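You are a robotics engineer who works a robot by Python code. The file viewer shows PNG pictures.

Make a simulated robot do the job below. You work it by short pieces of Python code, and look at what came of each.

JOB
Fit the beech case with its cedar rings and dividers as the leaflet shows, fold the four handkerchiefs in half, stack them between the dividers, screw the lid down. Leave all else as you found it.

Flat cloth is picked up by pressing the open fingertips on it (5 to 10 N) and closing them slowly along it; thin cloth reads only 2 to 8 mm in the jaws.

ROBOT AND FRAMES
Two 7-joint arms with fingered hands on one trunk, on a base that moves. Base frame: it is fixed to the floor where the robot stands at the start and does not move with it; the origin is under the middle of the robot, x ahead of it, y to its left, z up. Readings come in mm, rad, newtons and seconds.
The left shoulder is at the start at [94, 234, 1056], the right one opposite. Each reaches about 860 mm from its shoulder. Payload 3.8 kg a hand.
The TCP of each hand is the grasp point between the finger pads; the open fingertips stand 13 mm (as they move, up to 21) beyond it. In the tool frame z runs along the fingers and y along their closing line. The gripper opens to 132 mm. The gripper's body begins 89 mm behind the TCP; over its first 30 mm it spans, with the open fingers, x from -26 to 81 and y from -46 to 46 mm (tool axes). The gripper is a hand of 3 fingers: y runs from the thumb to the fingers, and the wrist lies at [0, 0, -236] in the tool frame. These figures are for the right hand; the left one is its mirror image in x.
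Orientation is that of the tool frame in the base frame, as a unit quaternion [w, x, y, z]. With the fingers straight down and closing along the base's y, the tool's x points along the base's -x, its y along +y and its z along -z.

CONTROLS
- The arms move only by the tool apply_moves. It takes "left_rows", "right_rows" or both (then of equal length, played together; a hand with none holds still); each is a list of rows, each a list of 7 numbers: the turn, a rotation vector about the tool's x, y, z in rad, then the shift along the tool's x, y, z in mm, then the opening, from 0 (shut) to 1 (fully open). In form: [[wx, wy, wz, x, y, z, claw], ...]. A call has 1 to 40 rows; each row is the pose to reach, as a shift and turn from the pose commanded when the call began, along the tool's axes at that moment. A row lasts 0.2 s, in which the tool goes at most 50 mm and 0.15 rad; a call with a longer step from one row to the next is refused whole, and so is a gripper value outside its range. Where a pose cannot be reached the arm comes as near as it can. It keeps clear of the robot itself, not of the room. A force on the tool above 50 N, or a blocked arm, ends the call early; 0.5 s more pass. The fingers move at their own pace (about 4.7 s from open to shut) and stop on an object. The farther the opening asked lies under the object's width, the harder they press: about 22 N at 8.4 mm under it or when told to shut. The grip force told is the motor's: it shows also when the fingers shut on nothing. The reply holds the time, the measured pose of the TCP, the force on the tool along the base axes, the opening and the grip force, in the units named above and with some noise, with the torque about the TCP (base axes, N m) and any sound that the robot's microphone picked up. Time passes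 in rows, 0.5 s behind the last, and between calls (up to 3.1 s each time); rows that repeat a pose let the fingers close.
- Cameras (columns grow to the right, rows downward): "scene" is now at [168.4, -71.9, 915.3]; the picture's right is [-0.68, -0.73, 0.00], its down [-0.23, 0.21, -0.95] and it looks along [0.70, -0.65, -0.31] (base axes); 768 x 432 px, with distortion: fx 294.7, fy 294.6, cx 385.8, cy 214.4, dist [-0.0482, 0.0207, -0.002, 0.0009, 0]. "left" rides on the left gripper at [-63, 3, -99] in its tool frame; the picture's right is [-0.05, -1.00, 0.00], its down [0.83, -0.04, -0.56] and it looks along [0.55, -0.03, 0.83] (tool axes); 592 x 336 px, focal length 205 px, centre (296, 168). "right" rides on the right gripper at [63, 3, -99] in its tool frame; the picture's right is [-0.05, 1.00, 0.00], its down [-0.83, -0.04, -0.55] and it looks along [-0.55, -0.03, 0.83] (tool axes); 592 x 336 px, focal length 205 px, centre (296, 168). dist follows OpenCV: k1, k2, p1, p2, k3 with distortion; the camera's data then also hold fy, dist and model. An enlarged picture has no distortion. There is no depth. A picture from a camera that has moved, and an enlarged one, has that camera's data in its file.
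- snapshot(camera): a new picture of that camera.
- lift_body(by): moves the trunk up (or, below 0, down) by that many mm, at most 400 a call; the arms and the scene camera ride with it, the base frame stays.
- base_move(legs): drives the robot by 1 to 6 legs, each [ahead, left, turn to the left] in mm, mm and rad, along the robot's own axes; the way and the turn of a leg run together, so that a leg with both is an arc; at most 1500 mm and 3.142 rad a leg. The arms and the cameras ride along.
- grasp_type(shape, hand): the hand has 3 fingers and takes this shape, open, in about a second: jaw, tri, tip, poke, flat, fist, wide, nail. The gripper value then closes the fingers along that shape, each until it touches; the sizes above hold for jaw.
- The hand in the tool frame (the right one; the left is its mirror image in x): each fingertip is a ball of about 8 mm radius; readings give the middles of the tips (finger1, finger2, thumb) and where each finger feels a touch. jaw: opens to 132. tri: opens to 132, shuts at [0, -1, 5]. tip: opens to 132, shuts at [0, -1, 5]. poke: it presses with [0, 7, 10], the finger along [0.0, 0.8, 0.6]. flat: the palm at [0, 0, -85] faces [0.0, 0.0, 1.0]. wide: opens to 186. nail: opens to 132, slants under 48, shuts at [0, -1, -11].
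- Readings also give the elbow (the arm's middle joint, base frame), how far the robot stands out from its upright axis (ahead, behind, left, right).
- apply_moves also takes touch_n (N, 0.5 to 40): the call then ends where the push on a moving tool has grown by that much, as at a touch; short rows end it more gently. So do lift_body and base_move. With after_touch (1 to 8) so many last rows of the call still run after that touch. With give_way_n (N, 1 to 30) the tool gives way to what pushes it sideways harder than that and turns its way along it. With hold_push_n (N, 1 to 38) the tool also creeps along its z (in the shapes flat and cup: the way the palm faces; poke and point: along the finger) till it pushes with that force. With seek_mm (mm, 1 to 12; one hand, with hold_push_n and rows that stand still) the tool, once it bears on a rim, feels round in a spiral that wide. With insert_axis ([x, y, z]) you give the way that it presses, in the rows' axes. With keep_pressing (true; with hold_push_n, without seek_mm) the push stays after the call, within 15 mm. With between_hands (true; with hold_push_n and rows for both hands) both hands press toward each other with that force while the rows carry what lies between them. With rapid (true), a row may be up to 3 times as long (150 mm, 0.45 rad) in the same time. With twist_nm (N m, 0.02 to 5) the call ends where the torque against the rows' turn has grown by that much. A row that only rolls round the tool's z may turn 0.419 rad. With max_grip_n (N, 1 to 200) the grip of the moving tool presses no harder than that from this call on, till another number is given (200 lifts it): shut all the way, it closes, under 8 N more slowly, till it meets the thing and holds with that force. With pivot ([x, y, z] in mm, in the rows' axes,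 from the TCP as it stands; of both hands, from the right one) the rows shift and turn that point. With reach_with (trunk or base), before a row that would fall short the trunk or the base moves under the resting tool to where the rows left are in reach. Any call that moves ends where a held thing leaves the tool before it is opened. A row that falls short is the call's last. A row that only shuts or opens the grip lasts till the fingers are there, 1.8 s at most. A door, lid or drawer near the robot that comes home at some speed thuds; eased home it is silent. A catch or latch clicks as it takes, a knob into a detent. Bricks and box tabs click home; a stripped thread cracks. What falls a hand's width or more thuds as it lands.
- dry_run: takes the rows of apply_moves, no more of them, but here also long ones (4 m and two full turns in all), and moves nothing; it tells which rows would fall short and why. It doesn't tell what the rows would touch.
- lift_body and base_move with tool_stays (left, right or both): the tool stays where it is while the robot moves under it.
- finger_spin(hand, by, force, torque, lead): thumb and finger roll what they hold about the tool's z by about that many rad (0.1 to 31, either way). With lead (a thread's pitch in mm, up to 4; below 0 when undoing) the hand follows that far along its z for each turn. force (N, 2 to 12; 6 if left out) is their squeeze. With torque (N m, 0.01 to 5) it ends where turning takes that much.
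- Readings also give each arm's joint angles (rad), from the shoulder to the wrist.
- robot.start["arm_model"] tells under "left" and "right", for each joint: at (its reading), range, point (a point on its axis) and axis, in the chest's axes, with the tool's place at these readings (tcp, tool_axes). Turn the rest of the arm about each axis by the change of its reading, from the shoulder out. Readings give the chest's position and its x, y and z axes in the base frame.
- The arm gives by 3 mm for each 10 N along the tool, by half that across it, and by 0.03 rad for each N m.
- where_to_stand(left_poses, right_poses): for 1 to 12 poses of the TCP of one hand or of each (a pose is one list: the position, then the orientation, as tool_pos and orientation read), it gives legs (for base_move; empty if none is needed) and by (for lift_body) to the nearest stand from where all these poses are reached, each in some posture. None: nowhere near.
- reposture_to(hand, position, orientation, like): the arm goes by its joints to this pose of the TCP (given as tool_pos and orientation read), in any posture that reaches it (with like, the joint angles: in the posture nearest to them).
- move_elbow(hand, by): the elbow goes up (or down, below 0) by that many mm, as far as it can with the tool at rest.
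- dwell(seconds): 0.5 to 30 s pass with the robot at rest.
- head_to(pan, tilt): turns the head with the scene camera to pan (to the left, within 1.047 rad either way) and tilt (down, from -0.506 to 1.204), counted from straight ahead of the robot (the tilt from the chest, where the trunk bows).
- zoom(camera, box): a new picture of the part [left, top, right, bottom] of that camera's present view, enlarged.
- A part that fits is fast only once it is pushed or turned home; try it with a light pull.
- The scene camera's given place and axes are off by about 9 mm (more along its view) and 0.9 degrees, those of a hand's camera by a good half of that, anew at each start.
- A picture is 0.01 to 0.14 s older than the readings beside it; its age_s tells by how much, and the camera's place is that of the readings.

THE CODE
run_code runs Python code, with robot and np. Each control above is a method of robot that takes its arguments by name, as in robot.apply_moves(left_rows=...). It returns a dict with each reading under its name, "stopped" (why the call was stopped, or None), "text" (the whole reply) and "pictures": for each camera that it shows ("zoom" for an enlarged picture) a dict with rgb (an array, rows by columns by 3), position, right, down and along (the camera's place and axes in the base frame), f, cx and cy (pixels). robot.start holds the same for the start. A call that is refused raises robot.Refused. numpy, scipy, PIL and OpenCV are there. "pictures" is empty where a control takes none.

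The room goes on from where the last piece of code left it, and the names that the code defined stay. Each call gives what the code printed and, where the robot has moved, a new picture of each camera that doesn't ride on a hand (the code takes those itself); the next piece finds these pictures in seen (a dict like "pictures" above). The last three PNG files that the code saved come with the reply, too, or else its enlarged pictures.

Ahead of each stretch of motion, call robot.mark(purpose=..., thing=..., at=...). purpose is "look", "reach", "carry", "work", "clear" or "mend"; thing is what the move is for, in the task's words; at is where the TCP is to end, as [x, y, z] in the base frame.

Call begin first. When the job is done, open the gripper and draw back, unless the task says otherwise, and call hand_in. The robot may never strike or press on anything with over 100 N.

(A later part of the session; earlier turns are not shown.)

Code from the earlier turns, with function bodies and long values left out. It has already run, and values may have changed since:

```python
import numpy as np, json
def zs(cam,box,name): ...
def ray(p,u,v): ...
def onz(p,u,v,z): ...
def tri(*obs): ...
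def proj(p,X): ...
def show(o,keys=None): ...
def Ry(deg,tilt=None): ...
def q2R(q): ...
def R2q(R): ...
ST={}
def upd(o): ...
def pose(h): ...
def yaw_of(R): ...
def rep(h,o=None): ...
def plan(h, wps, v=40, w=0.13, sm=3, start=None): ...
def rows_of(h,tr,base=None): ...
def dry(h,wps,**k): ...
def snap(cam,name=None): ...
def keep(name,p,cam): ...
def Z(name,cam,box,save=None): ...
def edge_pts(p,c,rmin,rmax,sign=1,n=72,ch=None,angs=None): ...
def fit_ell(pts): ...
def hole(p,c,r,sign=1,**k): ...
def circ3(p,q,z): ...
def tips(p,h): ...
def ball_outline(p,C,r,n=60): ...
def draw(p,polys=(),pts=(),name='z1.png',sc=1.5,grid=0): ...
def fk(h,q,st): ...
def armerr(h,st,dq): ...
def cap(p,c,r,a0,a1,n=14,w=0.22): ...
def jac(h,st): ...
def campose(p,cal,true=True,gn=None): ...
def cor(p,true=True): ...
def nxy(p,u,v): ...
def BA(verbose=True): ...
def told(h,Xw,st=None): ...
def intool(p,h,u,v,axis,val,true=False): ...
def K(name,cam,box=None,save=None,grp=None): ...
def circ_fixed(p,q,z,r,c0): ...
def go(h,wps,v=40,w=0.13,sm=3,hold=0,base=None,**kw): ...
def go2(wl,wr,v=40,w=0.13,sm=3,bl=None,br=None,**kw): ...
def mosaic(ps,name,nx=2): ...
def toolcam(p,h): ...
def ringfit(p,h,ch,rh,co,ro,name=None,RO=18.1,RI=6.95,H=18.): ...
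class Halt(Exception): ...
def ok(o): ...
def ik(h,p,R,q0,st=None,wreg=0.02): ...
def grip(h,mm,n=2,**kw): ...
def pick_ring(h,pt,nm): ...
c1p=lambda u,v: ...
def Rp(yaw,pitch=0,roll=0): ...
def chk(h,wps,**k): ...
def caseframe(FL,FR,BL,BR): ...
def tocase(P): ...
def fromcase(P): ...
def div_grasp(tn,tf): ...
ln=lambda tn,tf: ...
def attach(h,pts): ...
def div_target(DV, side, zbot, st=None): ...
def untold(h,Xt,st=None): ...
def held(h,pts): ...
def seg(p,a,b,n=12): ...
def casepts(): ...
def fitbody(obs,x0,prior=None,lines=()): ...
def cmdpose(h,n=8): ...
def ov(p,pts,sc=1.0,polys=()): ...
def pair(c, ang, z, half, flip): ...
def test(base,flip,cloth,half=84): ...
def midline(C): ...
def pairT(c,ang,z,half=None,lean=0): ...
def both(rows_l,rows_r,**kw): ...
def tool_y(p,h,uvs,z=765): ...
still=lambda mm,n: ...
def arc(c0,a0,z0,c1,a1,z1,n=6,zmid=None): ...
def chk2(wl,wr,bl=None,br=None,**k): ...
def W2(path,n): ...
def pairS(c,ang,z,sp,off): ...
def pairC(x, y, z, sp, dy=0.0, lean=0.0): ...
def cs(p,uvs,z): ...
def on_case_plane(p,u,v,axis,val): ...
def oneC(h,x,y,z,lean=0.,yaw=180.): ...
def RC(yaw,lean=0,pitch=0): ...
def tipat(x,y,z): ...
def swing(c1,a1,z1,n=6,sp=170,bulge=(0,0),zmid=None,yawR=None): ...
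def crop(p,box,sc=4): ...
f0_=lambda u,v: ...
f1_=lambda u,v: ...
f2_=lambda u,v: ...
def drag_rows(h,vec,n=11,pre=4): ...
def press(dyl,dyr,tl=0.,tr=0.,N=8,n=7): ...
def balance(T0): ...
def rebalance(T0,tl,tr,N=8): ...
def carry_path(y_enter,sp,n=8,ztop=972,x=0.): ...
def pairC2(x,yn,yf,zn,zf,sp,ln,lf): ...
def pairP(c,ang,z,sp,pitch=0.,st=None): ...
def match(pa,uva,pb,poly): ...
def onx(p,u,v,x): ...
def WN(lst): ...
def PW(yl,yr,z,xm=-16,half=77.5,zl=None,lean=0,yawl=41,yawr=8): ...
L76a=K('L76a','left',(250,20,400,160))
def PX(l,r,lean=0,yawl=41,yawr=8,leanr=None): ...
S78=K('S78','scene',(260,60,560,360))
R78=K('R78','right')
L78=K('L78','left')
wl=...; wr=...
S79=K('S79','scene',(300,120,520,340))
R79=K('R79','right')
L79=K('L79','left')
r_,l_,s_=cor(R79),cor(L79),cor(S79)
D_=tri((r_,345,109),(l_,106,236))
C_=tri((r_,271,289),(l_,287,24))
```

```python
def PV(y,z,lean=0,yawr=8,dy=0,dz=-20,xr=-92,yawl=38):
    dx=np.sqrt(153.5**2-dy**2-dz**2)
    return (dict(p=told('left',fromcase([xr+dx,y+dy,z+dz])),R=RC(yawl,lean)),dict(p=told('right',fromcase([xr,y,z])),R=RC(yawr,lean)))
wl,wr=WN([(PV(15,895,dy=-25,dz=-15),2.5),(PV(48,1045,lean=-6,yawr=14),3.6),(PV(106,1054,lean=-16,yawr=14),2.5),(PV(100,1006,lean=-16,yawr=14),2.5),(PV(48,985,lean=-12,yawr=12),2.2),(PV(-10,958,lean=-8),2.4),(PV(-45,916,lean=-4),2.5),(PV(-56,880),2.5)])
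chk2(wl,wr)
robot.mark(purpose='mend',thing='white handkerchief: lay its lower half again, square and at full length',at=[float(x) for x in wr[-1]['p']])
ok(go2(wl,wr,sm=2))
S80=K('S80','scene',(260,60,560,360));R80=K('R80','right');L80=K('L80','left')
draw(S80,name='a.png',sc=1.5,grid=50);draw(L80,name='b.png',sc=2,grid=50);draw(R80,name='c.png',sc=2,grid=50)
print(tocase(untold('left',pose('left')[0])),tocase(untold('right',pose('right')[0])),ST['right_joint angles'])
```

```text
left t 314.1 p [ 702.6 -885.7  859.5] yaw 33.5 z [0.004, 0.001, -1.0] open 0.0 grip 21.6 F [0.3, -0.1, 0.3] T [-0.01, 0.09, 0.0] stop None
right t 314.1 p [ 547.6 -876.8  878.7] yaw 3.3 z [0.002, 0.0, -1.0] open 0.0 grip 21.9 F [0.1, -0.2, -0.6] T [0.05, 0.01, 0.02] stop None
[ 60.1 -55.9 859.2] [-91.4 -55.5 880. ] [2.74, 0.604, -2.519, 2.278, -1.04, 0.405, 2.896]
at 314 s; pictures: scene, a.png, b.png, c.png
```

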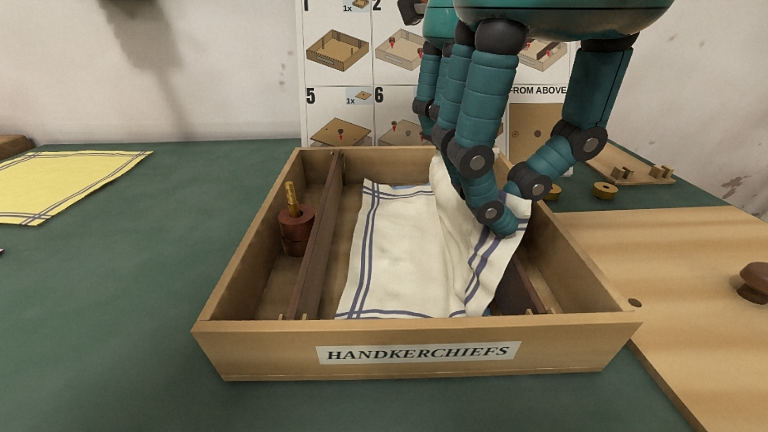

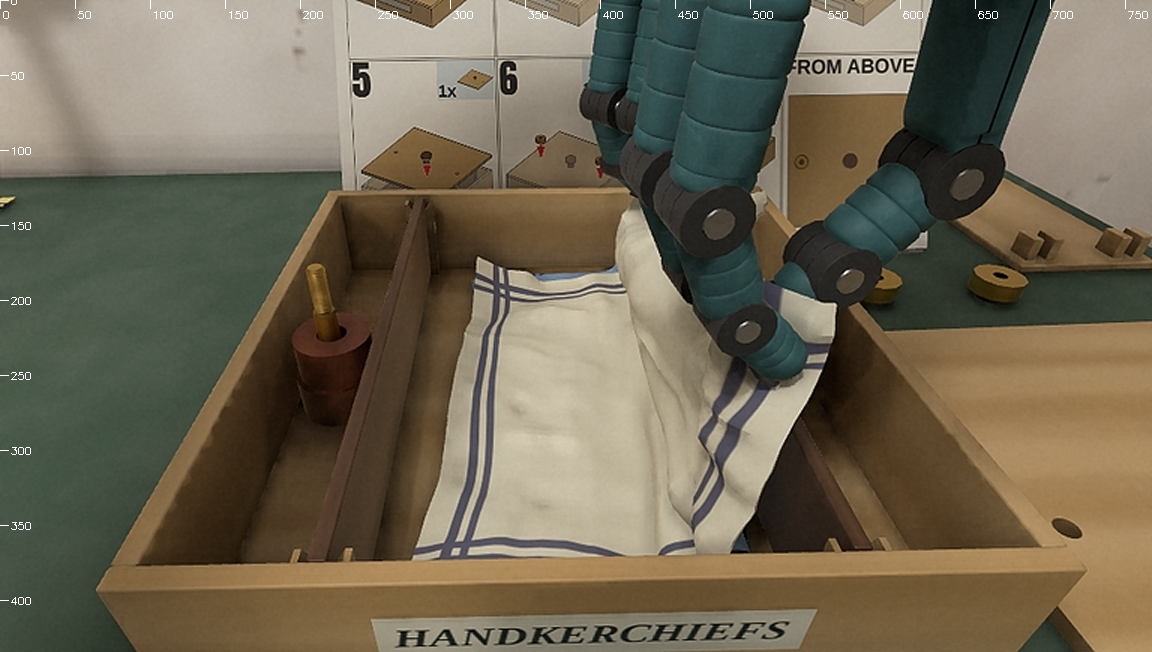

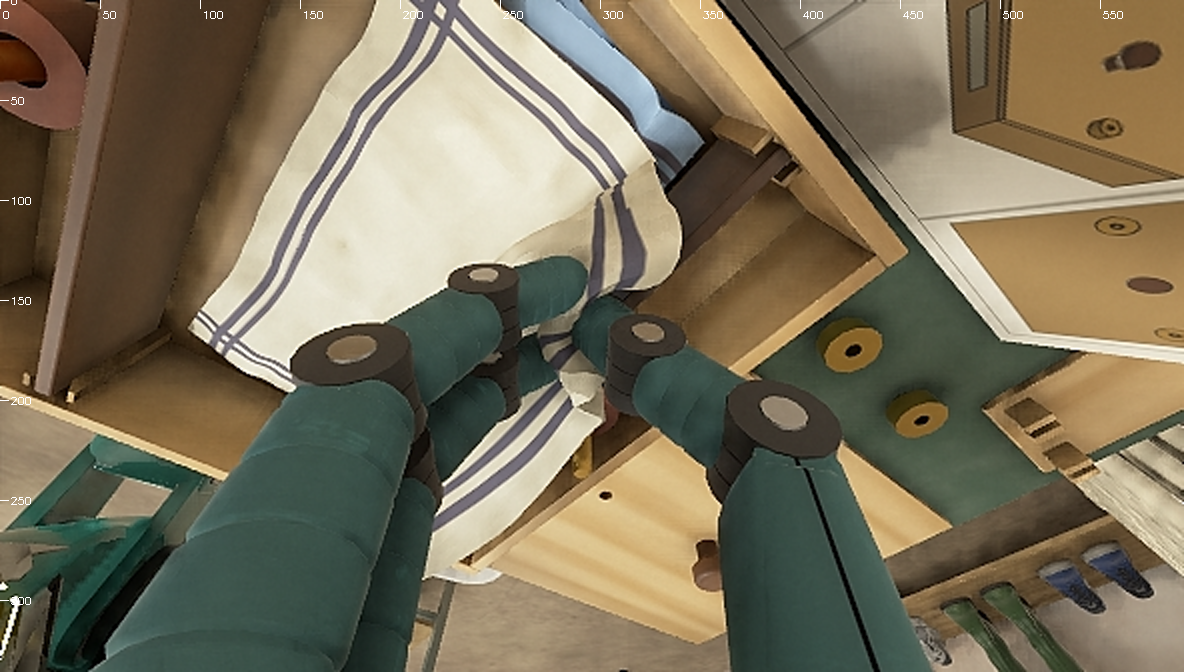

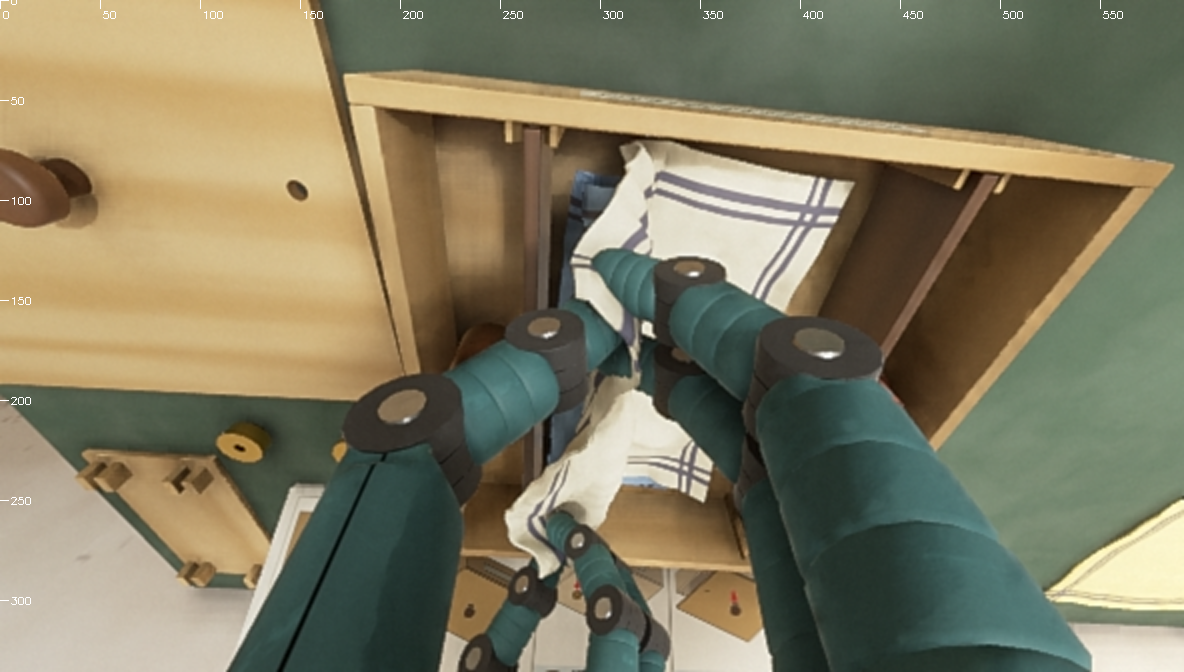

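```python
r_,l_,s_=cor(R80),cor(L80),cor(S80)
D_=tri((r_,427,91),(l_,95,164));print('D',tocase(D_[0]),D_[1])
C_=tri((r_,352,251),(s_,318,171));print('C',tocase(C_[0]),C_[1])
for z in (780,790,800): print(z,'near bend',tocase(onz(r_,310,74,z)),tocase(onz(r_,320,70,z)),'far bend',tocase(onz(l_,326,80,z)))
S80a=K('S80a','scene',(400,200,540,330));draw(S80a,name='a.png',sc=1.5,grid=50)
R80a=K('R80a','right',(270,50,400,150));draw(R80a,name='b.png',sc=1.5,grid=50)
```

```text
D [-113.9   63.1  772.4] [1.4, 1.4]
C [120.1  44.8 784.2] [0.5, 0.5]
780 near bend [-119.9  -49.6  780. ] [-123.8  -41.5  780. ] far bend [100.9 -57.9 780. ]
790 near bend [-121.5  -50.3  790. ] [-125.2  -42.6  790. ] far bend [101.4 -55.6 790. ]
800 near bend [-123.1  -50.9  800. ] [-126.6  -43.6  800. ] far bend [101.9 -53.3 800. ]
at 314 s; pictures: a.png, b.png
```

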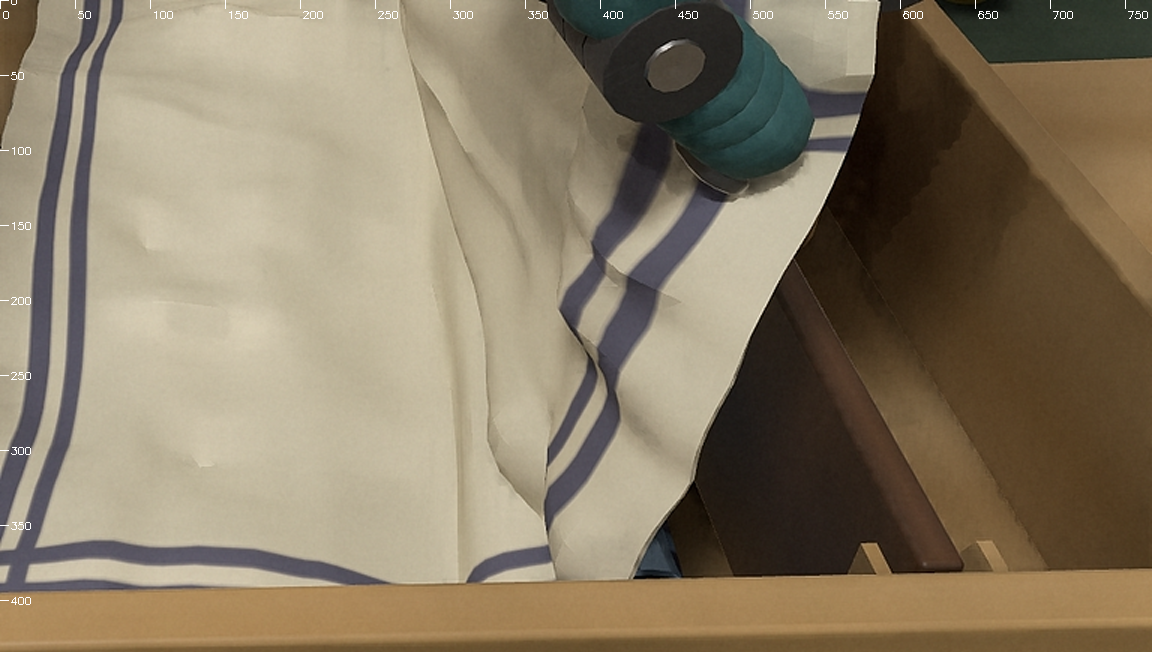

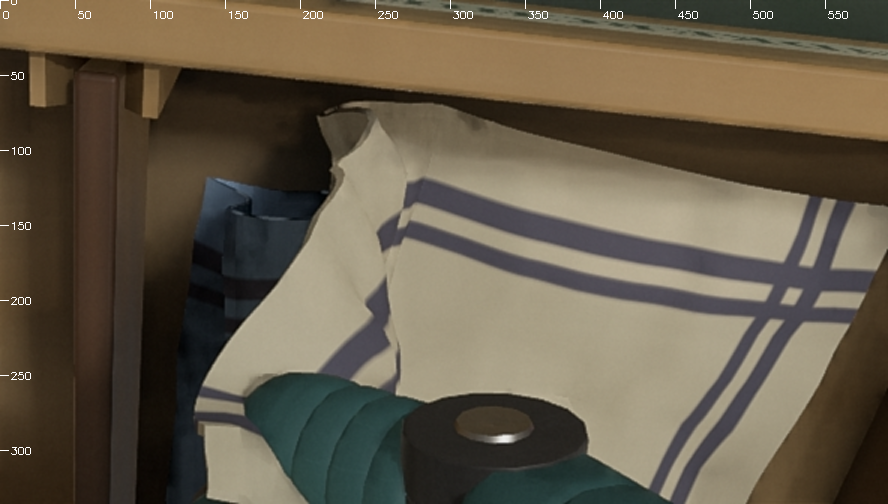

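```python
wl,wr=WN([(PX([59,-53,849],[-92,-52,872],yawl=38),1.5),(PX([58,-22,828],[-93,-6,839],yawl=36,lean=5,leanr=0),2.8),(PX([56.5,4,804],[-94,33,802],yawl=36,yawr=8,lean=14,leanr=0),3)])
chk2(wl,wr)
robot.mark(purpose='work',thing='fold the white handkerchief: set its corners on the lower ones',at=[float(x) for x in wr[-1]['p']])
ok(go2(wl,wr,sm=1.5))
S81=K('S81','scene',(300,120,520,340));R81=K('R81','right');L81=K('L81','left')
draw(S81,name='a.png',sc=1.5,grid=50);draw(L81,name='b.png',sc=2,grid=50);draw(R81,name='c.png',sc=2,grid=50)
print(tocase(untold('left',pose('left')[0])),tocase(untold('right',pose('right')[0])),ST['right_joint angles'])
```

```text
spacing 152.7; spacing 152.2; spacing 153.3; left t 316.6 p [ 703.4 -825.1  804.8] yaw 32.0 z [-0.021, -0.241, -0.97] open 0.0 grip 21.7 F [-0.4, 0.2, -0.1] T [0.0, 0.08, -0.02] stop None
right t 316.6 p [ 552.6 -789.3  800.7] yaw 3.3 z [0.006, -0.004, -1.0] open 0.0 grip 22.2 F [1.0, -0.3, 0.0] T [-0.02, -0.01, -0.01] stop None
[ 56.5   4.2 805.2] [-93.8  32.3 801.9] [2.601, 0.218, -2.456, 2.03, -0.942, 0.283, 3.012]
at 317 s; pictures: scene, a.png, b.png, c.png
```

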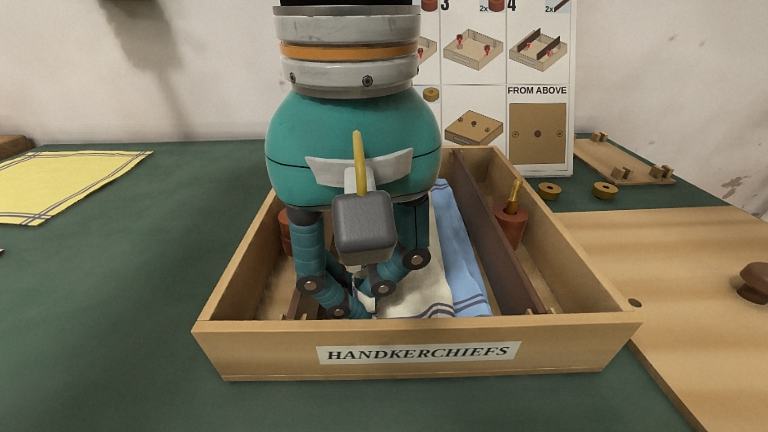

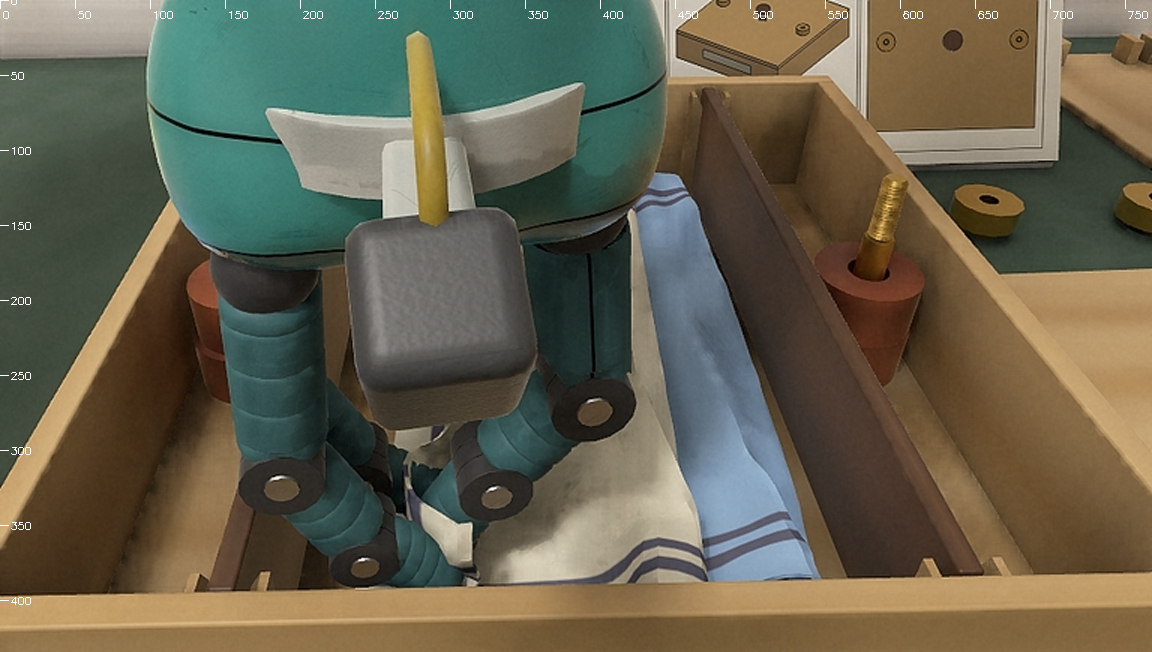

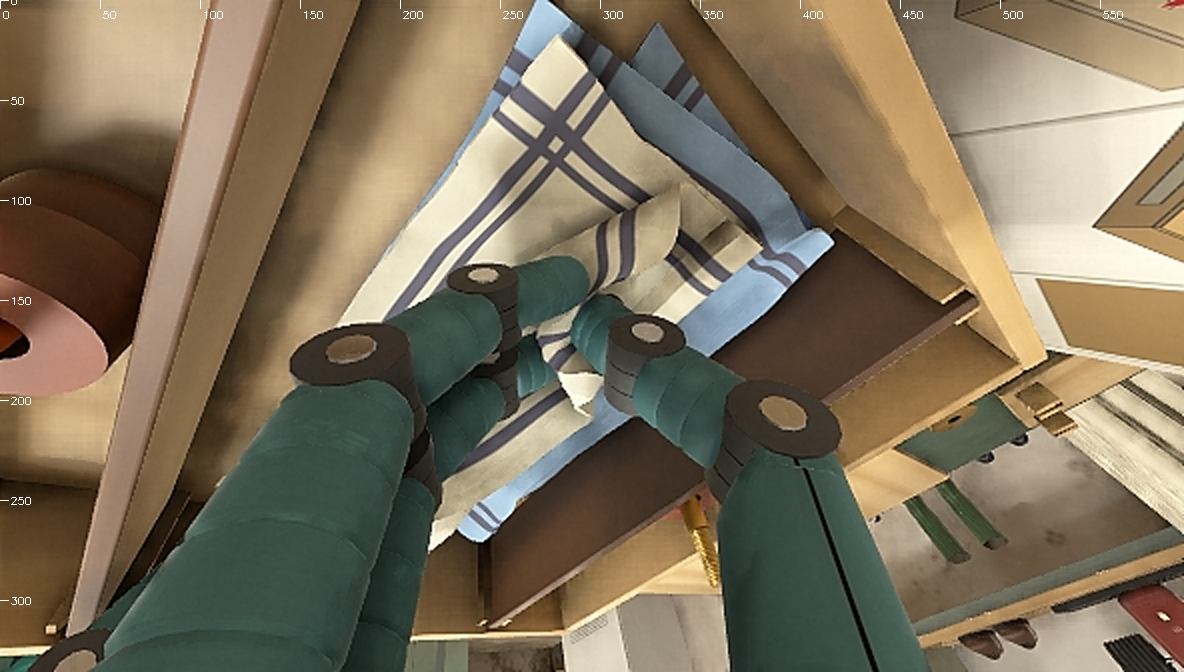

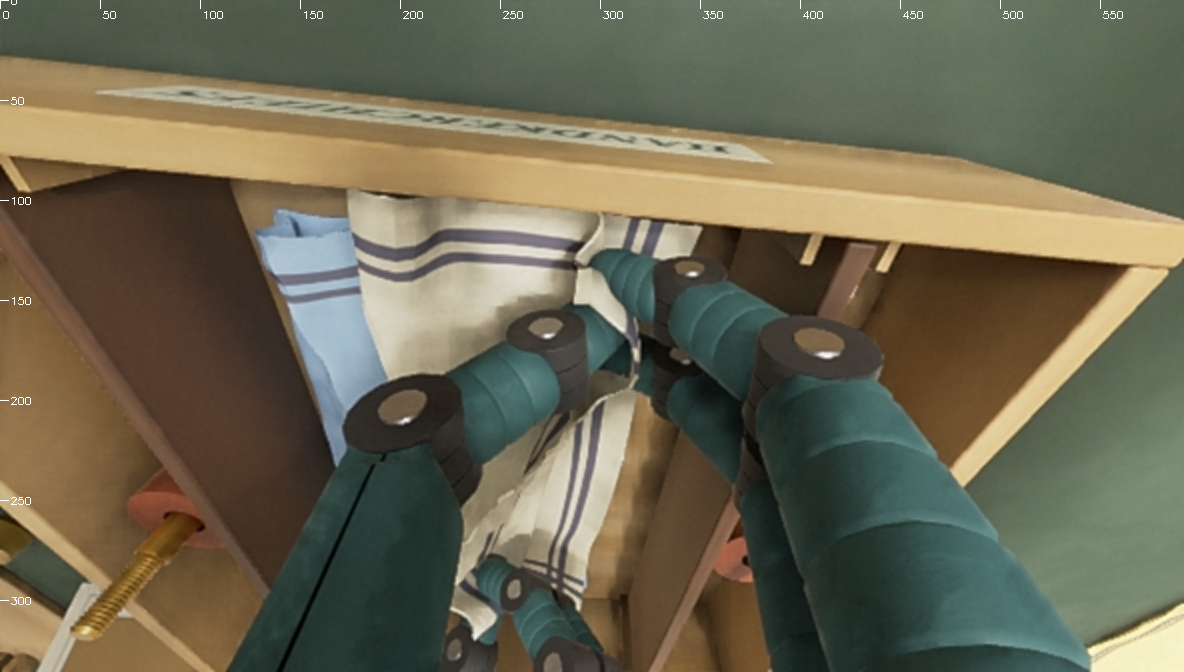

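```python
r_,l_,s_=cor(R81),cor(L81),cor(S81)
print('inner stripe at near crease',tocase(tri((r_,179,131),(s_,469,369))[0]))
print('inner stripe on hump',tocase(tri((r_,203,139),(s_,438,361))[0]))
print('inner stripe valley',tocase(tri((r_,226,129),(s_,398,387))[0]))
print('A tip',tocase(tri((r_,288,131),(s_,315,348))[0]))
print('D',tocase(onz(r_,351,113,772)))
C_=tri((r_,290,306),(l_,279,17));print('C',tocase(C_[0]),C_[1])
for z in (785,792,800): print(z,'far crease end',tocase(onz(l_,381,122,z)),'S top',tocase(onz(l_,341,91,z)))
print('blue far corners',tocase(onz(l_,270,-2,776)),tocase(onz(l_,329,11,770)))
```

```text
inner stripe at near crease [-105.2  -31.3  796.7]
inner stripe on hump [-101.1  -20.1  796.1]
inner stripe valley [-109.5   -5.5  795.1]
A tip [-127.6   25.8  837.1]
D [-113.8   61.2  772. ]
C [106.5  42.6 789.5] [2.4, 2.4]
785 far crease end [102.9 -38.9 785. ] S top [100.9  -1.4 785. ]
792 far crease end [103.2 -32.1 792. ] S top [101.3   2.9 792. ]
800 far crease end [103.5 -24.2 800. ] S top [101.8   7.9 800. ]
blue far corners [109.   49.5 776. ] [122.9  24.2 770. ]
at 317 s; pictures: none, as the robot has not moved
```

```python
wl,wr=WN([(PX([57,-8,801],[-94,22,798],yawl=36,yawr=8,lean=14,leanr=0),2)])
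ok(go2(wl,wr,sm=1))
R82=K('R82','right');L82=K('L82','left')
robot.mark(purpose='clear',thing='white handkerchief',at=[553,-795,860])
a=PX([57,-8,802],[-94,22,799],yawl=36,yawr=8,lean=14,leanr=0);b=PX([60,0,860],[-94,24,860],yawl=36,yawr=12,lean=0)
wl=[dict(a[0],o=22,n=4),dict(b[0],o=26,n=3)];wr=[dict(a[1],o=18,n=4),dict(b[1],o=26,n=3)]
ok(go2(wl,wr,sm=1))
S83=K('S83','scene',(300,120,520,340));R83=K('R83','right');L83=K('L83','left')
mosaic([L82,R82],'a.png');draw(L83,name='b.png',sc=2,grid=50);draw(R83,name='c.png',sc=2,grid=50)
```

```text
spacing 154.0; left t 317.7 p [ 703.  -837.2  801.2] yaw 32.0 z [-0.021, -0.241, -0.97] open 0.0 grip 22.2 F [-1.1, 0.8, -0.3] T [-0.05, 0.11, -0.03] stop None
right t 317.7 p [ 551.5 -799.6  797.5] yaw 3.3 z [-0.002, -0.002, -1.0] open 0.0 grip 21.9 F [1.6, -1.2, 0.2] T [0.08, -0.03, 0.0] stop None
spacing 154.0; spacing 155.9; left t 320.5 p [ 706.9 -830.   859. ] yaw 31.3 z [-0.001, -0.002, -1.0] open 27.6 grip 0.1 F [0.3, -0.2, -0.1] T [0.01, 0.07, 0.0] stop None
right t 320.5 p [ 552.2 -797.3  858.4] yaw 7.2 z [-0.004, -0.0, -1.0] open 26.2 grip 0.1 F [-0.1, -0.1, -0.4] T [0.03, -0.04, 0.0] stop None
at 320 s; pictures: scene, a.png, b.png, c.png
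```

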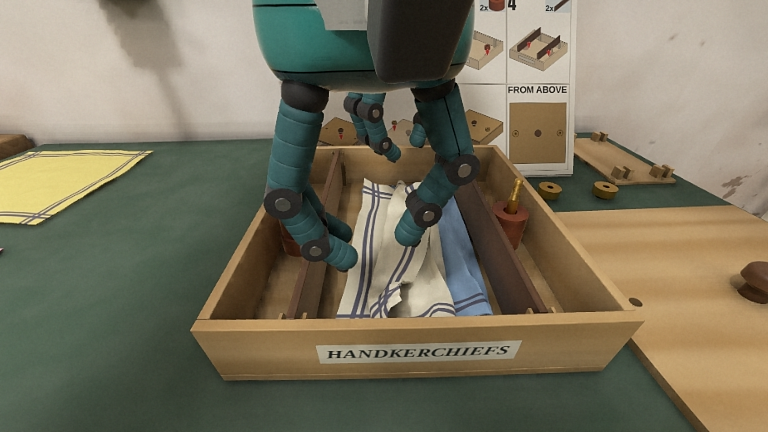

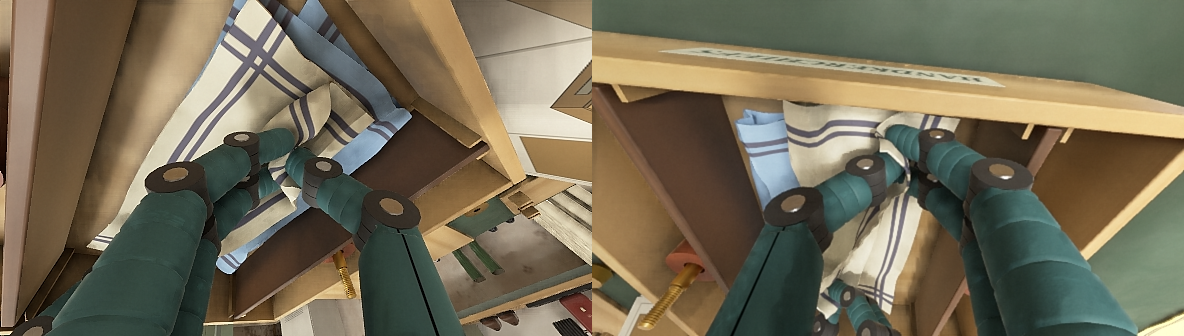

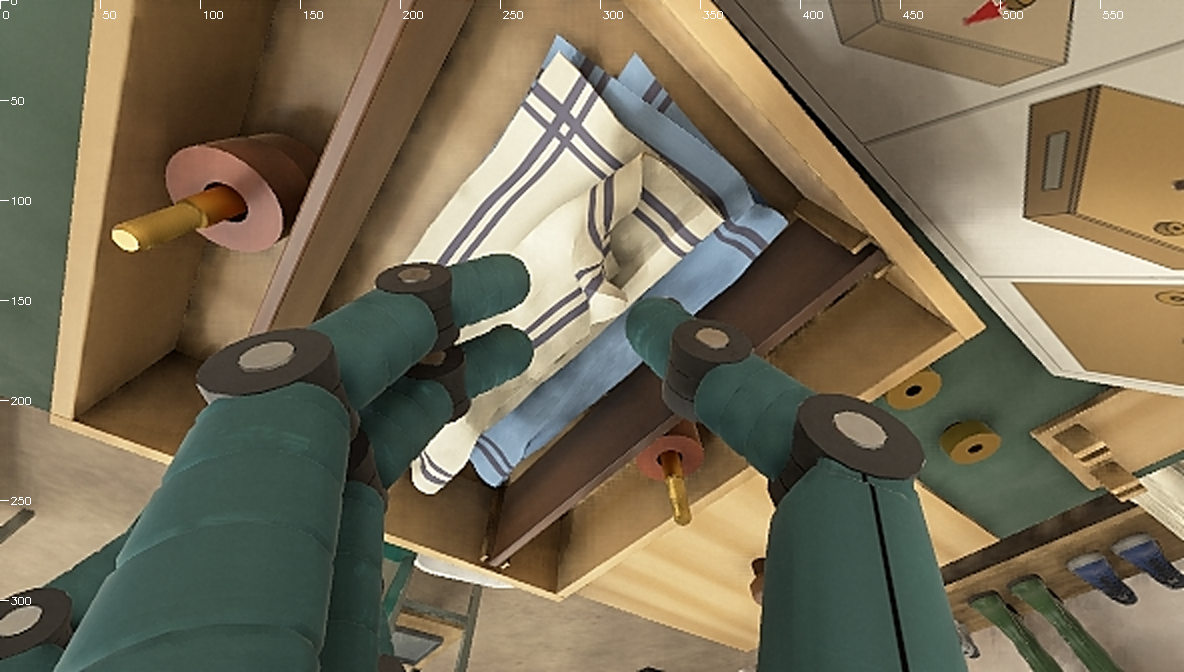

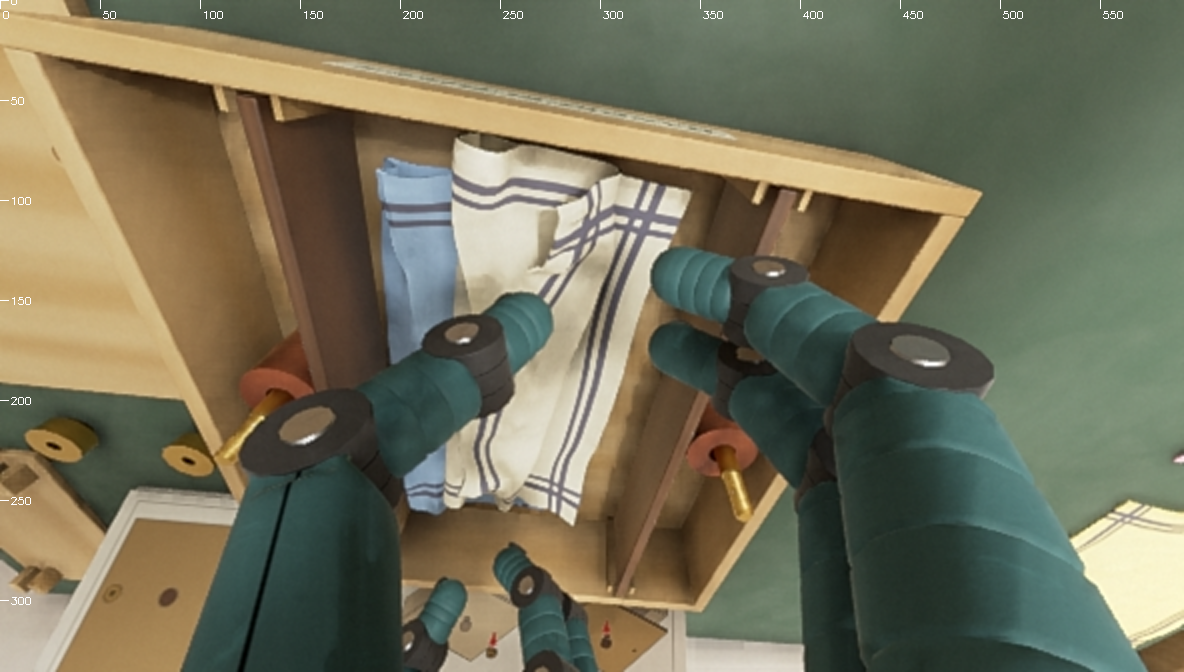

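```python
S83a=K('S83a','scene',(340,165,480,325));R83a=K('R83a','right',(215,60,365,160));L83a=K('L83a','left',(220,50,390,200))
draw(S83a,name='a.png',sc=1.5,grid=50);draw(L83a,name='b.png',sc=2,grid=50);draw(R83a,name='c.png',sc=2,grid=50)
```

```text
at 320 s; pictures: a.png, b.png, c.png
```

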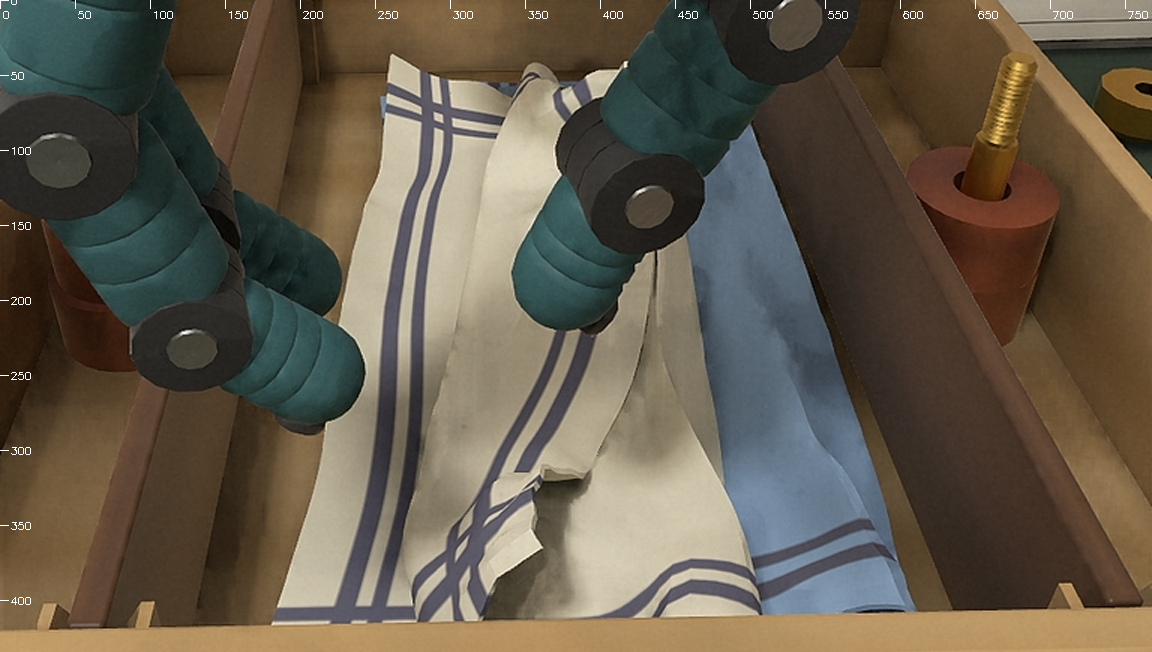

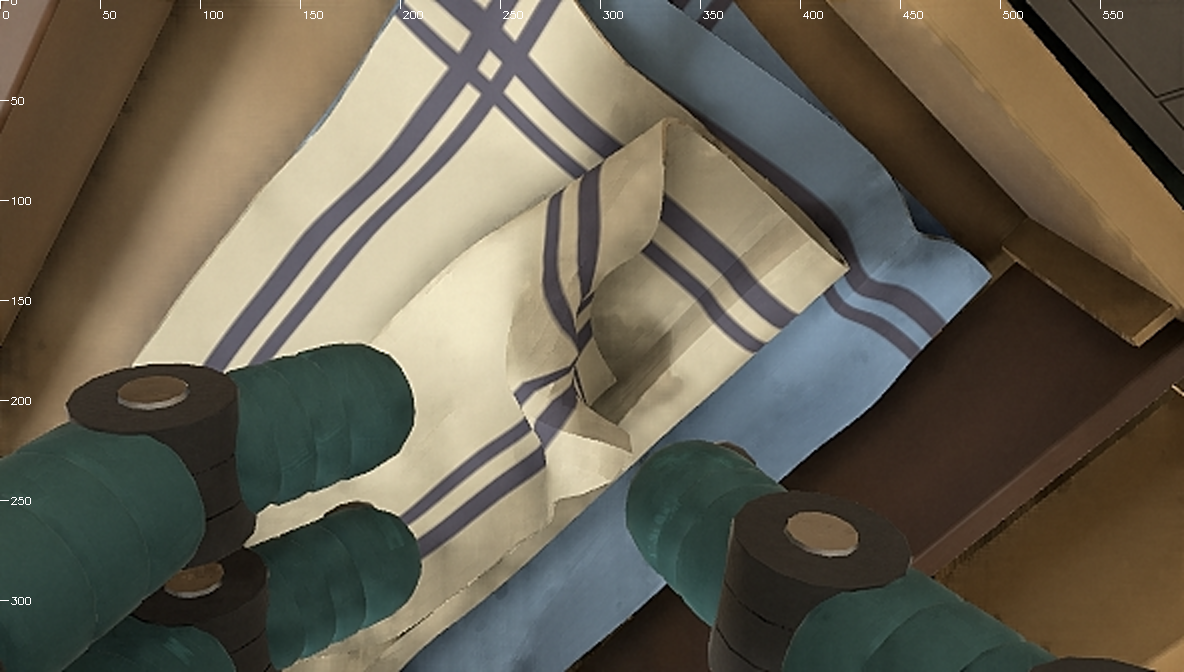

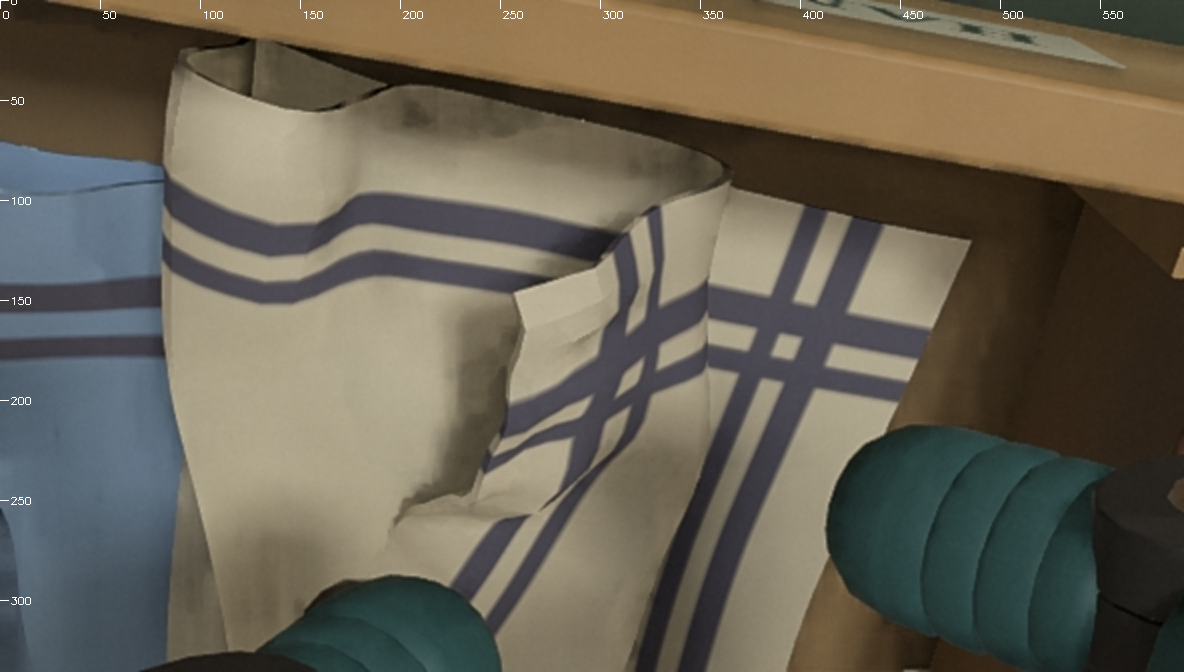

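```python
b=PX([66,-16,836],[-94,8,836],yawl=25,yawr=10,lean=0)
robot.mark(purpose='mend',thing='white handkerchief: take the flopped hem again',at=[float(x) for x in b[1]['p']])
ok(go2([dict(b[0],o=44,n=3)],[dict(b[1],o=44,n=3)],sm=1))
S84=K('S84','scene',(340,165,480,325));R84=K('R84','right',(215,60,385,200));L84=K('L84','left',(215,60,385,210))
draw(S84,name='a.png',sc=1.5,grid=50);draw(L84,name='b.png',sc=2,grid=50);draw(R84,name='c.png',sc=2,grid=50)
```

```text
spacing 161.8; left t 321.6 p [ 711.7 -846.9  835.8] yaw 20.4 z [0.0, 0.0, -1.0] open 44.8 grip 0.1 F [0.3, -0.1, -0.1] T [-0.01, 0.07, 0.01] stop None
right t 321.6 p [ 550.  -813.8  834.4] yaw 5.2 z [-0.004, -0.0, -1.0] open 43.8 grip 0.0 F [0.1, -0.4, -0.3] T [0.07, -0.01, 0.0] stop None
at 322 s; pictures: scene, a.png, b.png, c.png
```

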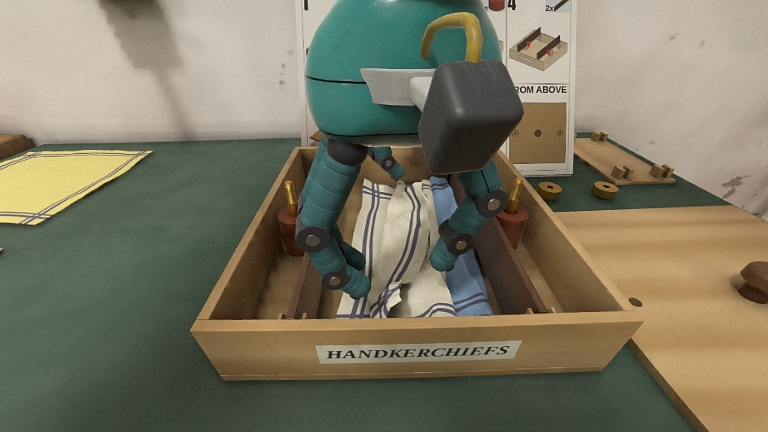

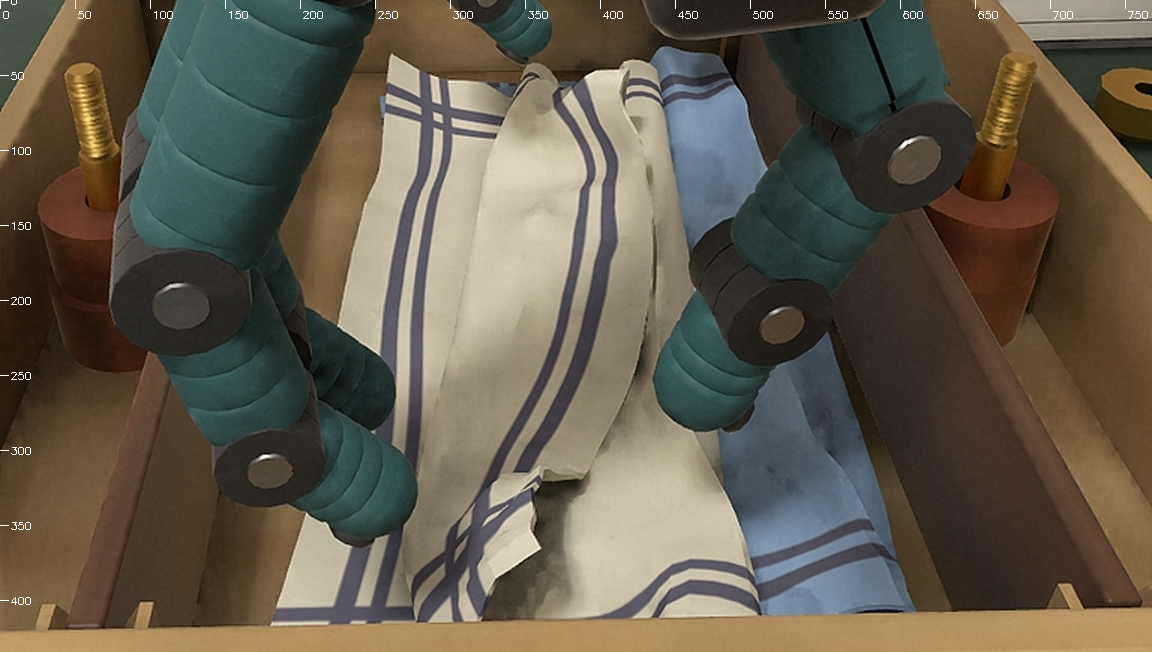

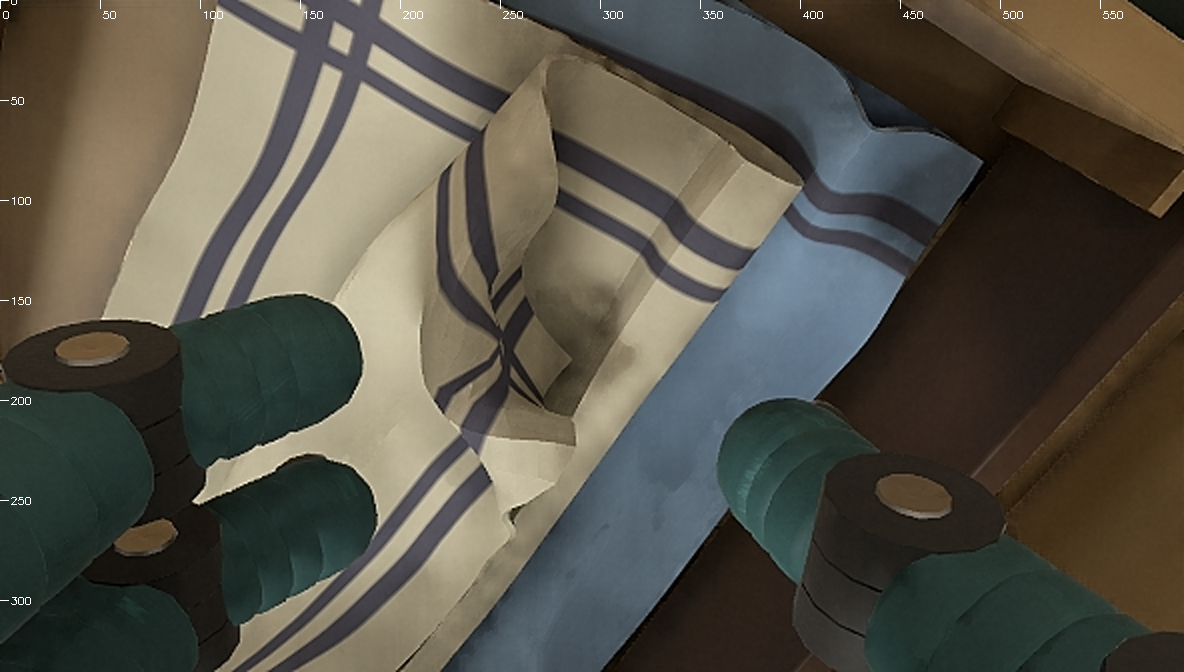

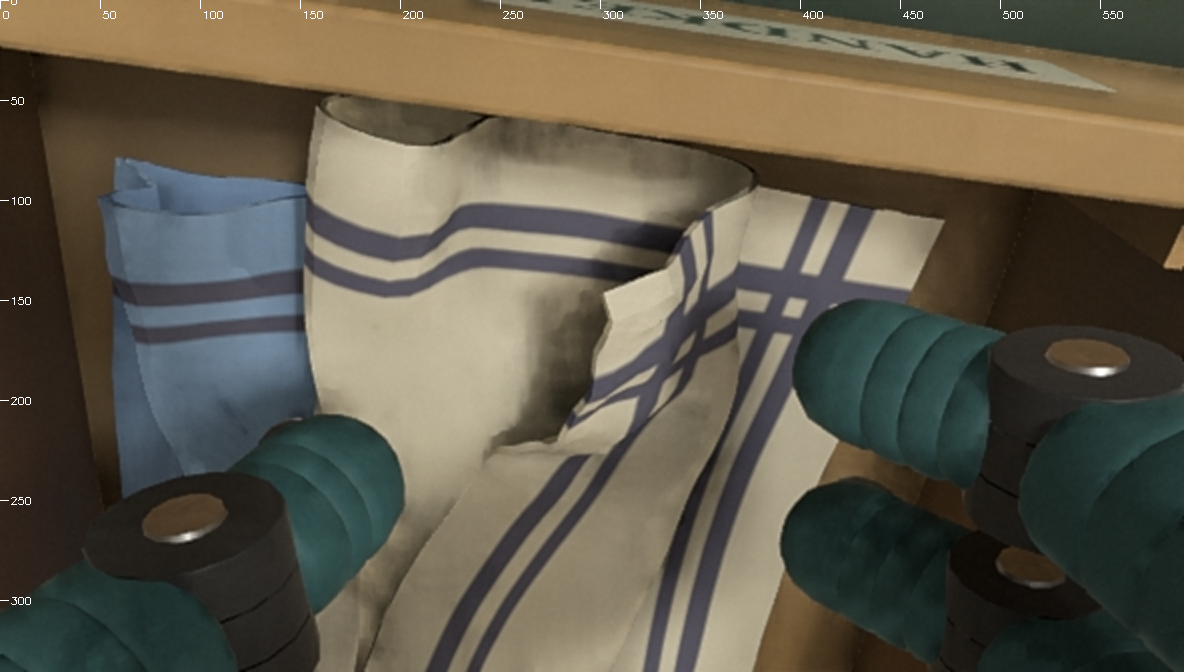

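```python
def T2(a,ua,b,ub,name):
    X_,e=tri((cor(a),*ua),(cor(b),*ub));print(name,tocase(X_),e);return tocase(X_)
T2(L83a,(307,193),L84,(285,180),'B tip');T2(L83a,(287,185),L84,(251,173),'B crossing');T2(L83a,(315,225),L84,(287,222),'hem pt')
T2(L83a,(334,59),L84,(275,29),'2nd fold far');T2(L83a,(424,133),L84,(401,91),'crease far');T2(L83a,(270,224),L84,(238,227),'hem outer stripe at kink')
T2(L83a,(329,103),L84,(277,100),'far edge bulge')
T2(R83a,(257,146),R84,(302,146),'A tip');T2(R83a,(305,186),R84,(337,180),'A crossing');T2(R83a,(366,88),R84,(379,92),'2nd fold near');T2(R83a,(160,55),R84,(210,72),'hump')
T2(R83a,(486,120),R84,(472,110),'D');T2(R83a,(180,103),R84,(245,107),'valley stripe');T2(R83a,(200,258),R84,(247,224),'hem kink');T2(S84,(388,319),R84,(247,224),'hem kink')
T2(S84,(260,36),L83,(279,25),'C')
```

```text
B tip [ 54.8 -27.1 775.3] [0.4, 0.4]
B crossing [ 58.5 -12.5 792.1] [1.1, 1.1]
hem pt [ 57.  -26.4 808. ] [0.1, 0.1]
2nd fold far [100.4   0.3 780.1] [0.2, 0.2]
crease far [102.8 -44.  780.7] [0.1, 0.1]
hem outer stripe at kink [ 45.7 -14.5 804.2] [0.1, 0.1]
far edge bulge [ 89.1  -5.4 800.1] [2.8, 2.8]
A tip [-110.3    6.6  814.1] [0.1, 0.1]
A crossing [-103.1   16.9  814. ] [0.7, 0.7]
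2nd fold near [-118.1   28.6  782.9] [0.5, 0.5]
hump [-116.5  -20.7  777.7] [0.7, 0.7]
D [-113.    61.8  770.6] [0.2, 0.2]
valley stripe [-118.1   -8.1  817.5] [1.0, 1.0]
hem kink [-71.1  -6.2 787. ] [0.4, 0.4]
hem kink [-64.8  -5.2 776.3] [1.2, 1.2]
C [106.5  44.8 790.6] [0.6, 0.6]
at 322 s; pictures: none, as the robot has not moved
```

```python
q=proj(cor(K('R84f','right')),fromcase([70,-15,795]));print(q)
R84b=K('R84b','right',(q[0]-45,q[1]-30,q[0]+45,q[1]+30))
q=proj(cor(K('S84f','scene')),fromcase([70,-15,795]));print(q)
S84b=K('S84b','scene',(q[0]-45,q[1]-28,q[0]+45,q[1]+28))
L84b=K('L84b','left',(255,85,345,165))
draw(S84b,name='a.png',sc=1.5,grid=50);draw(L84b,name='b.png',sc=2,grid=50);draw(R84b,name='c.png',sc=2,grid=50)
```

```text
[261.7 263.6]
[411.2 188.8]
at 322 s; pictures: a.png, b.png, c.png
```

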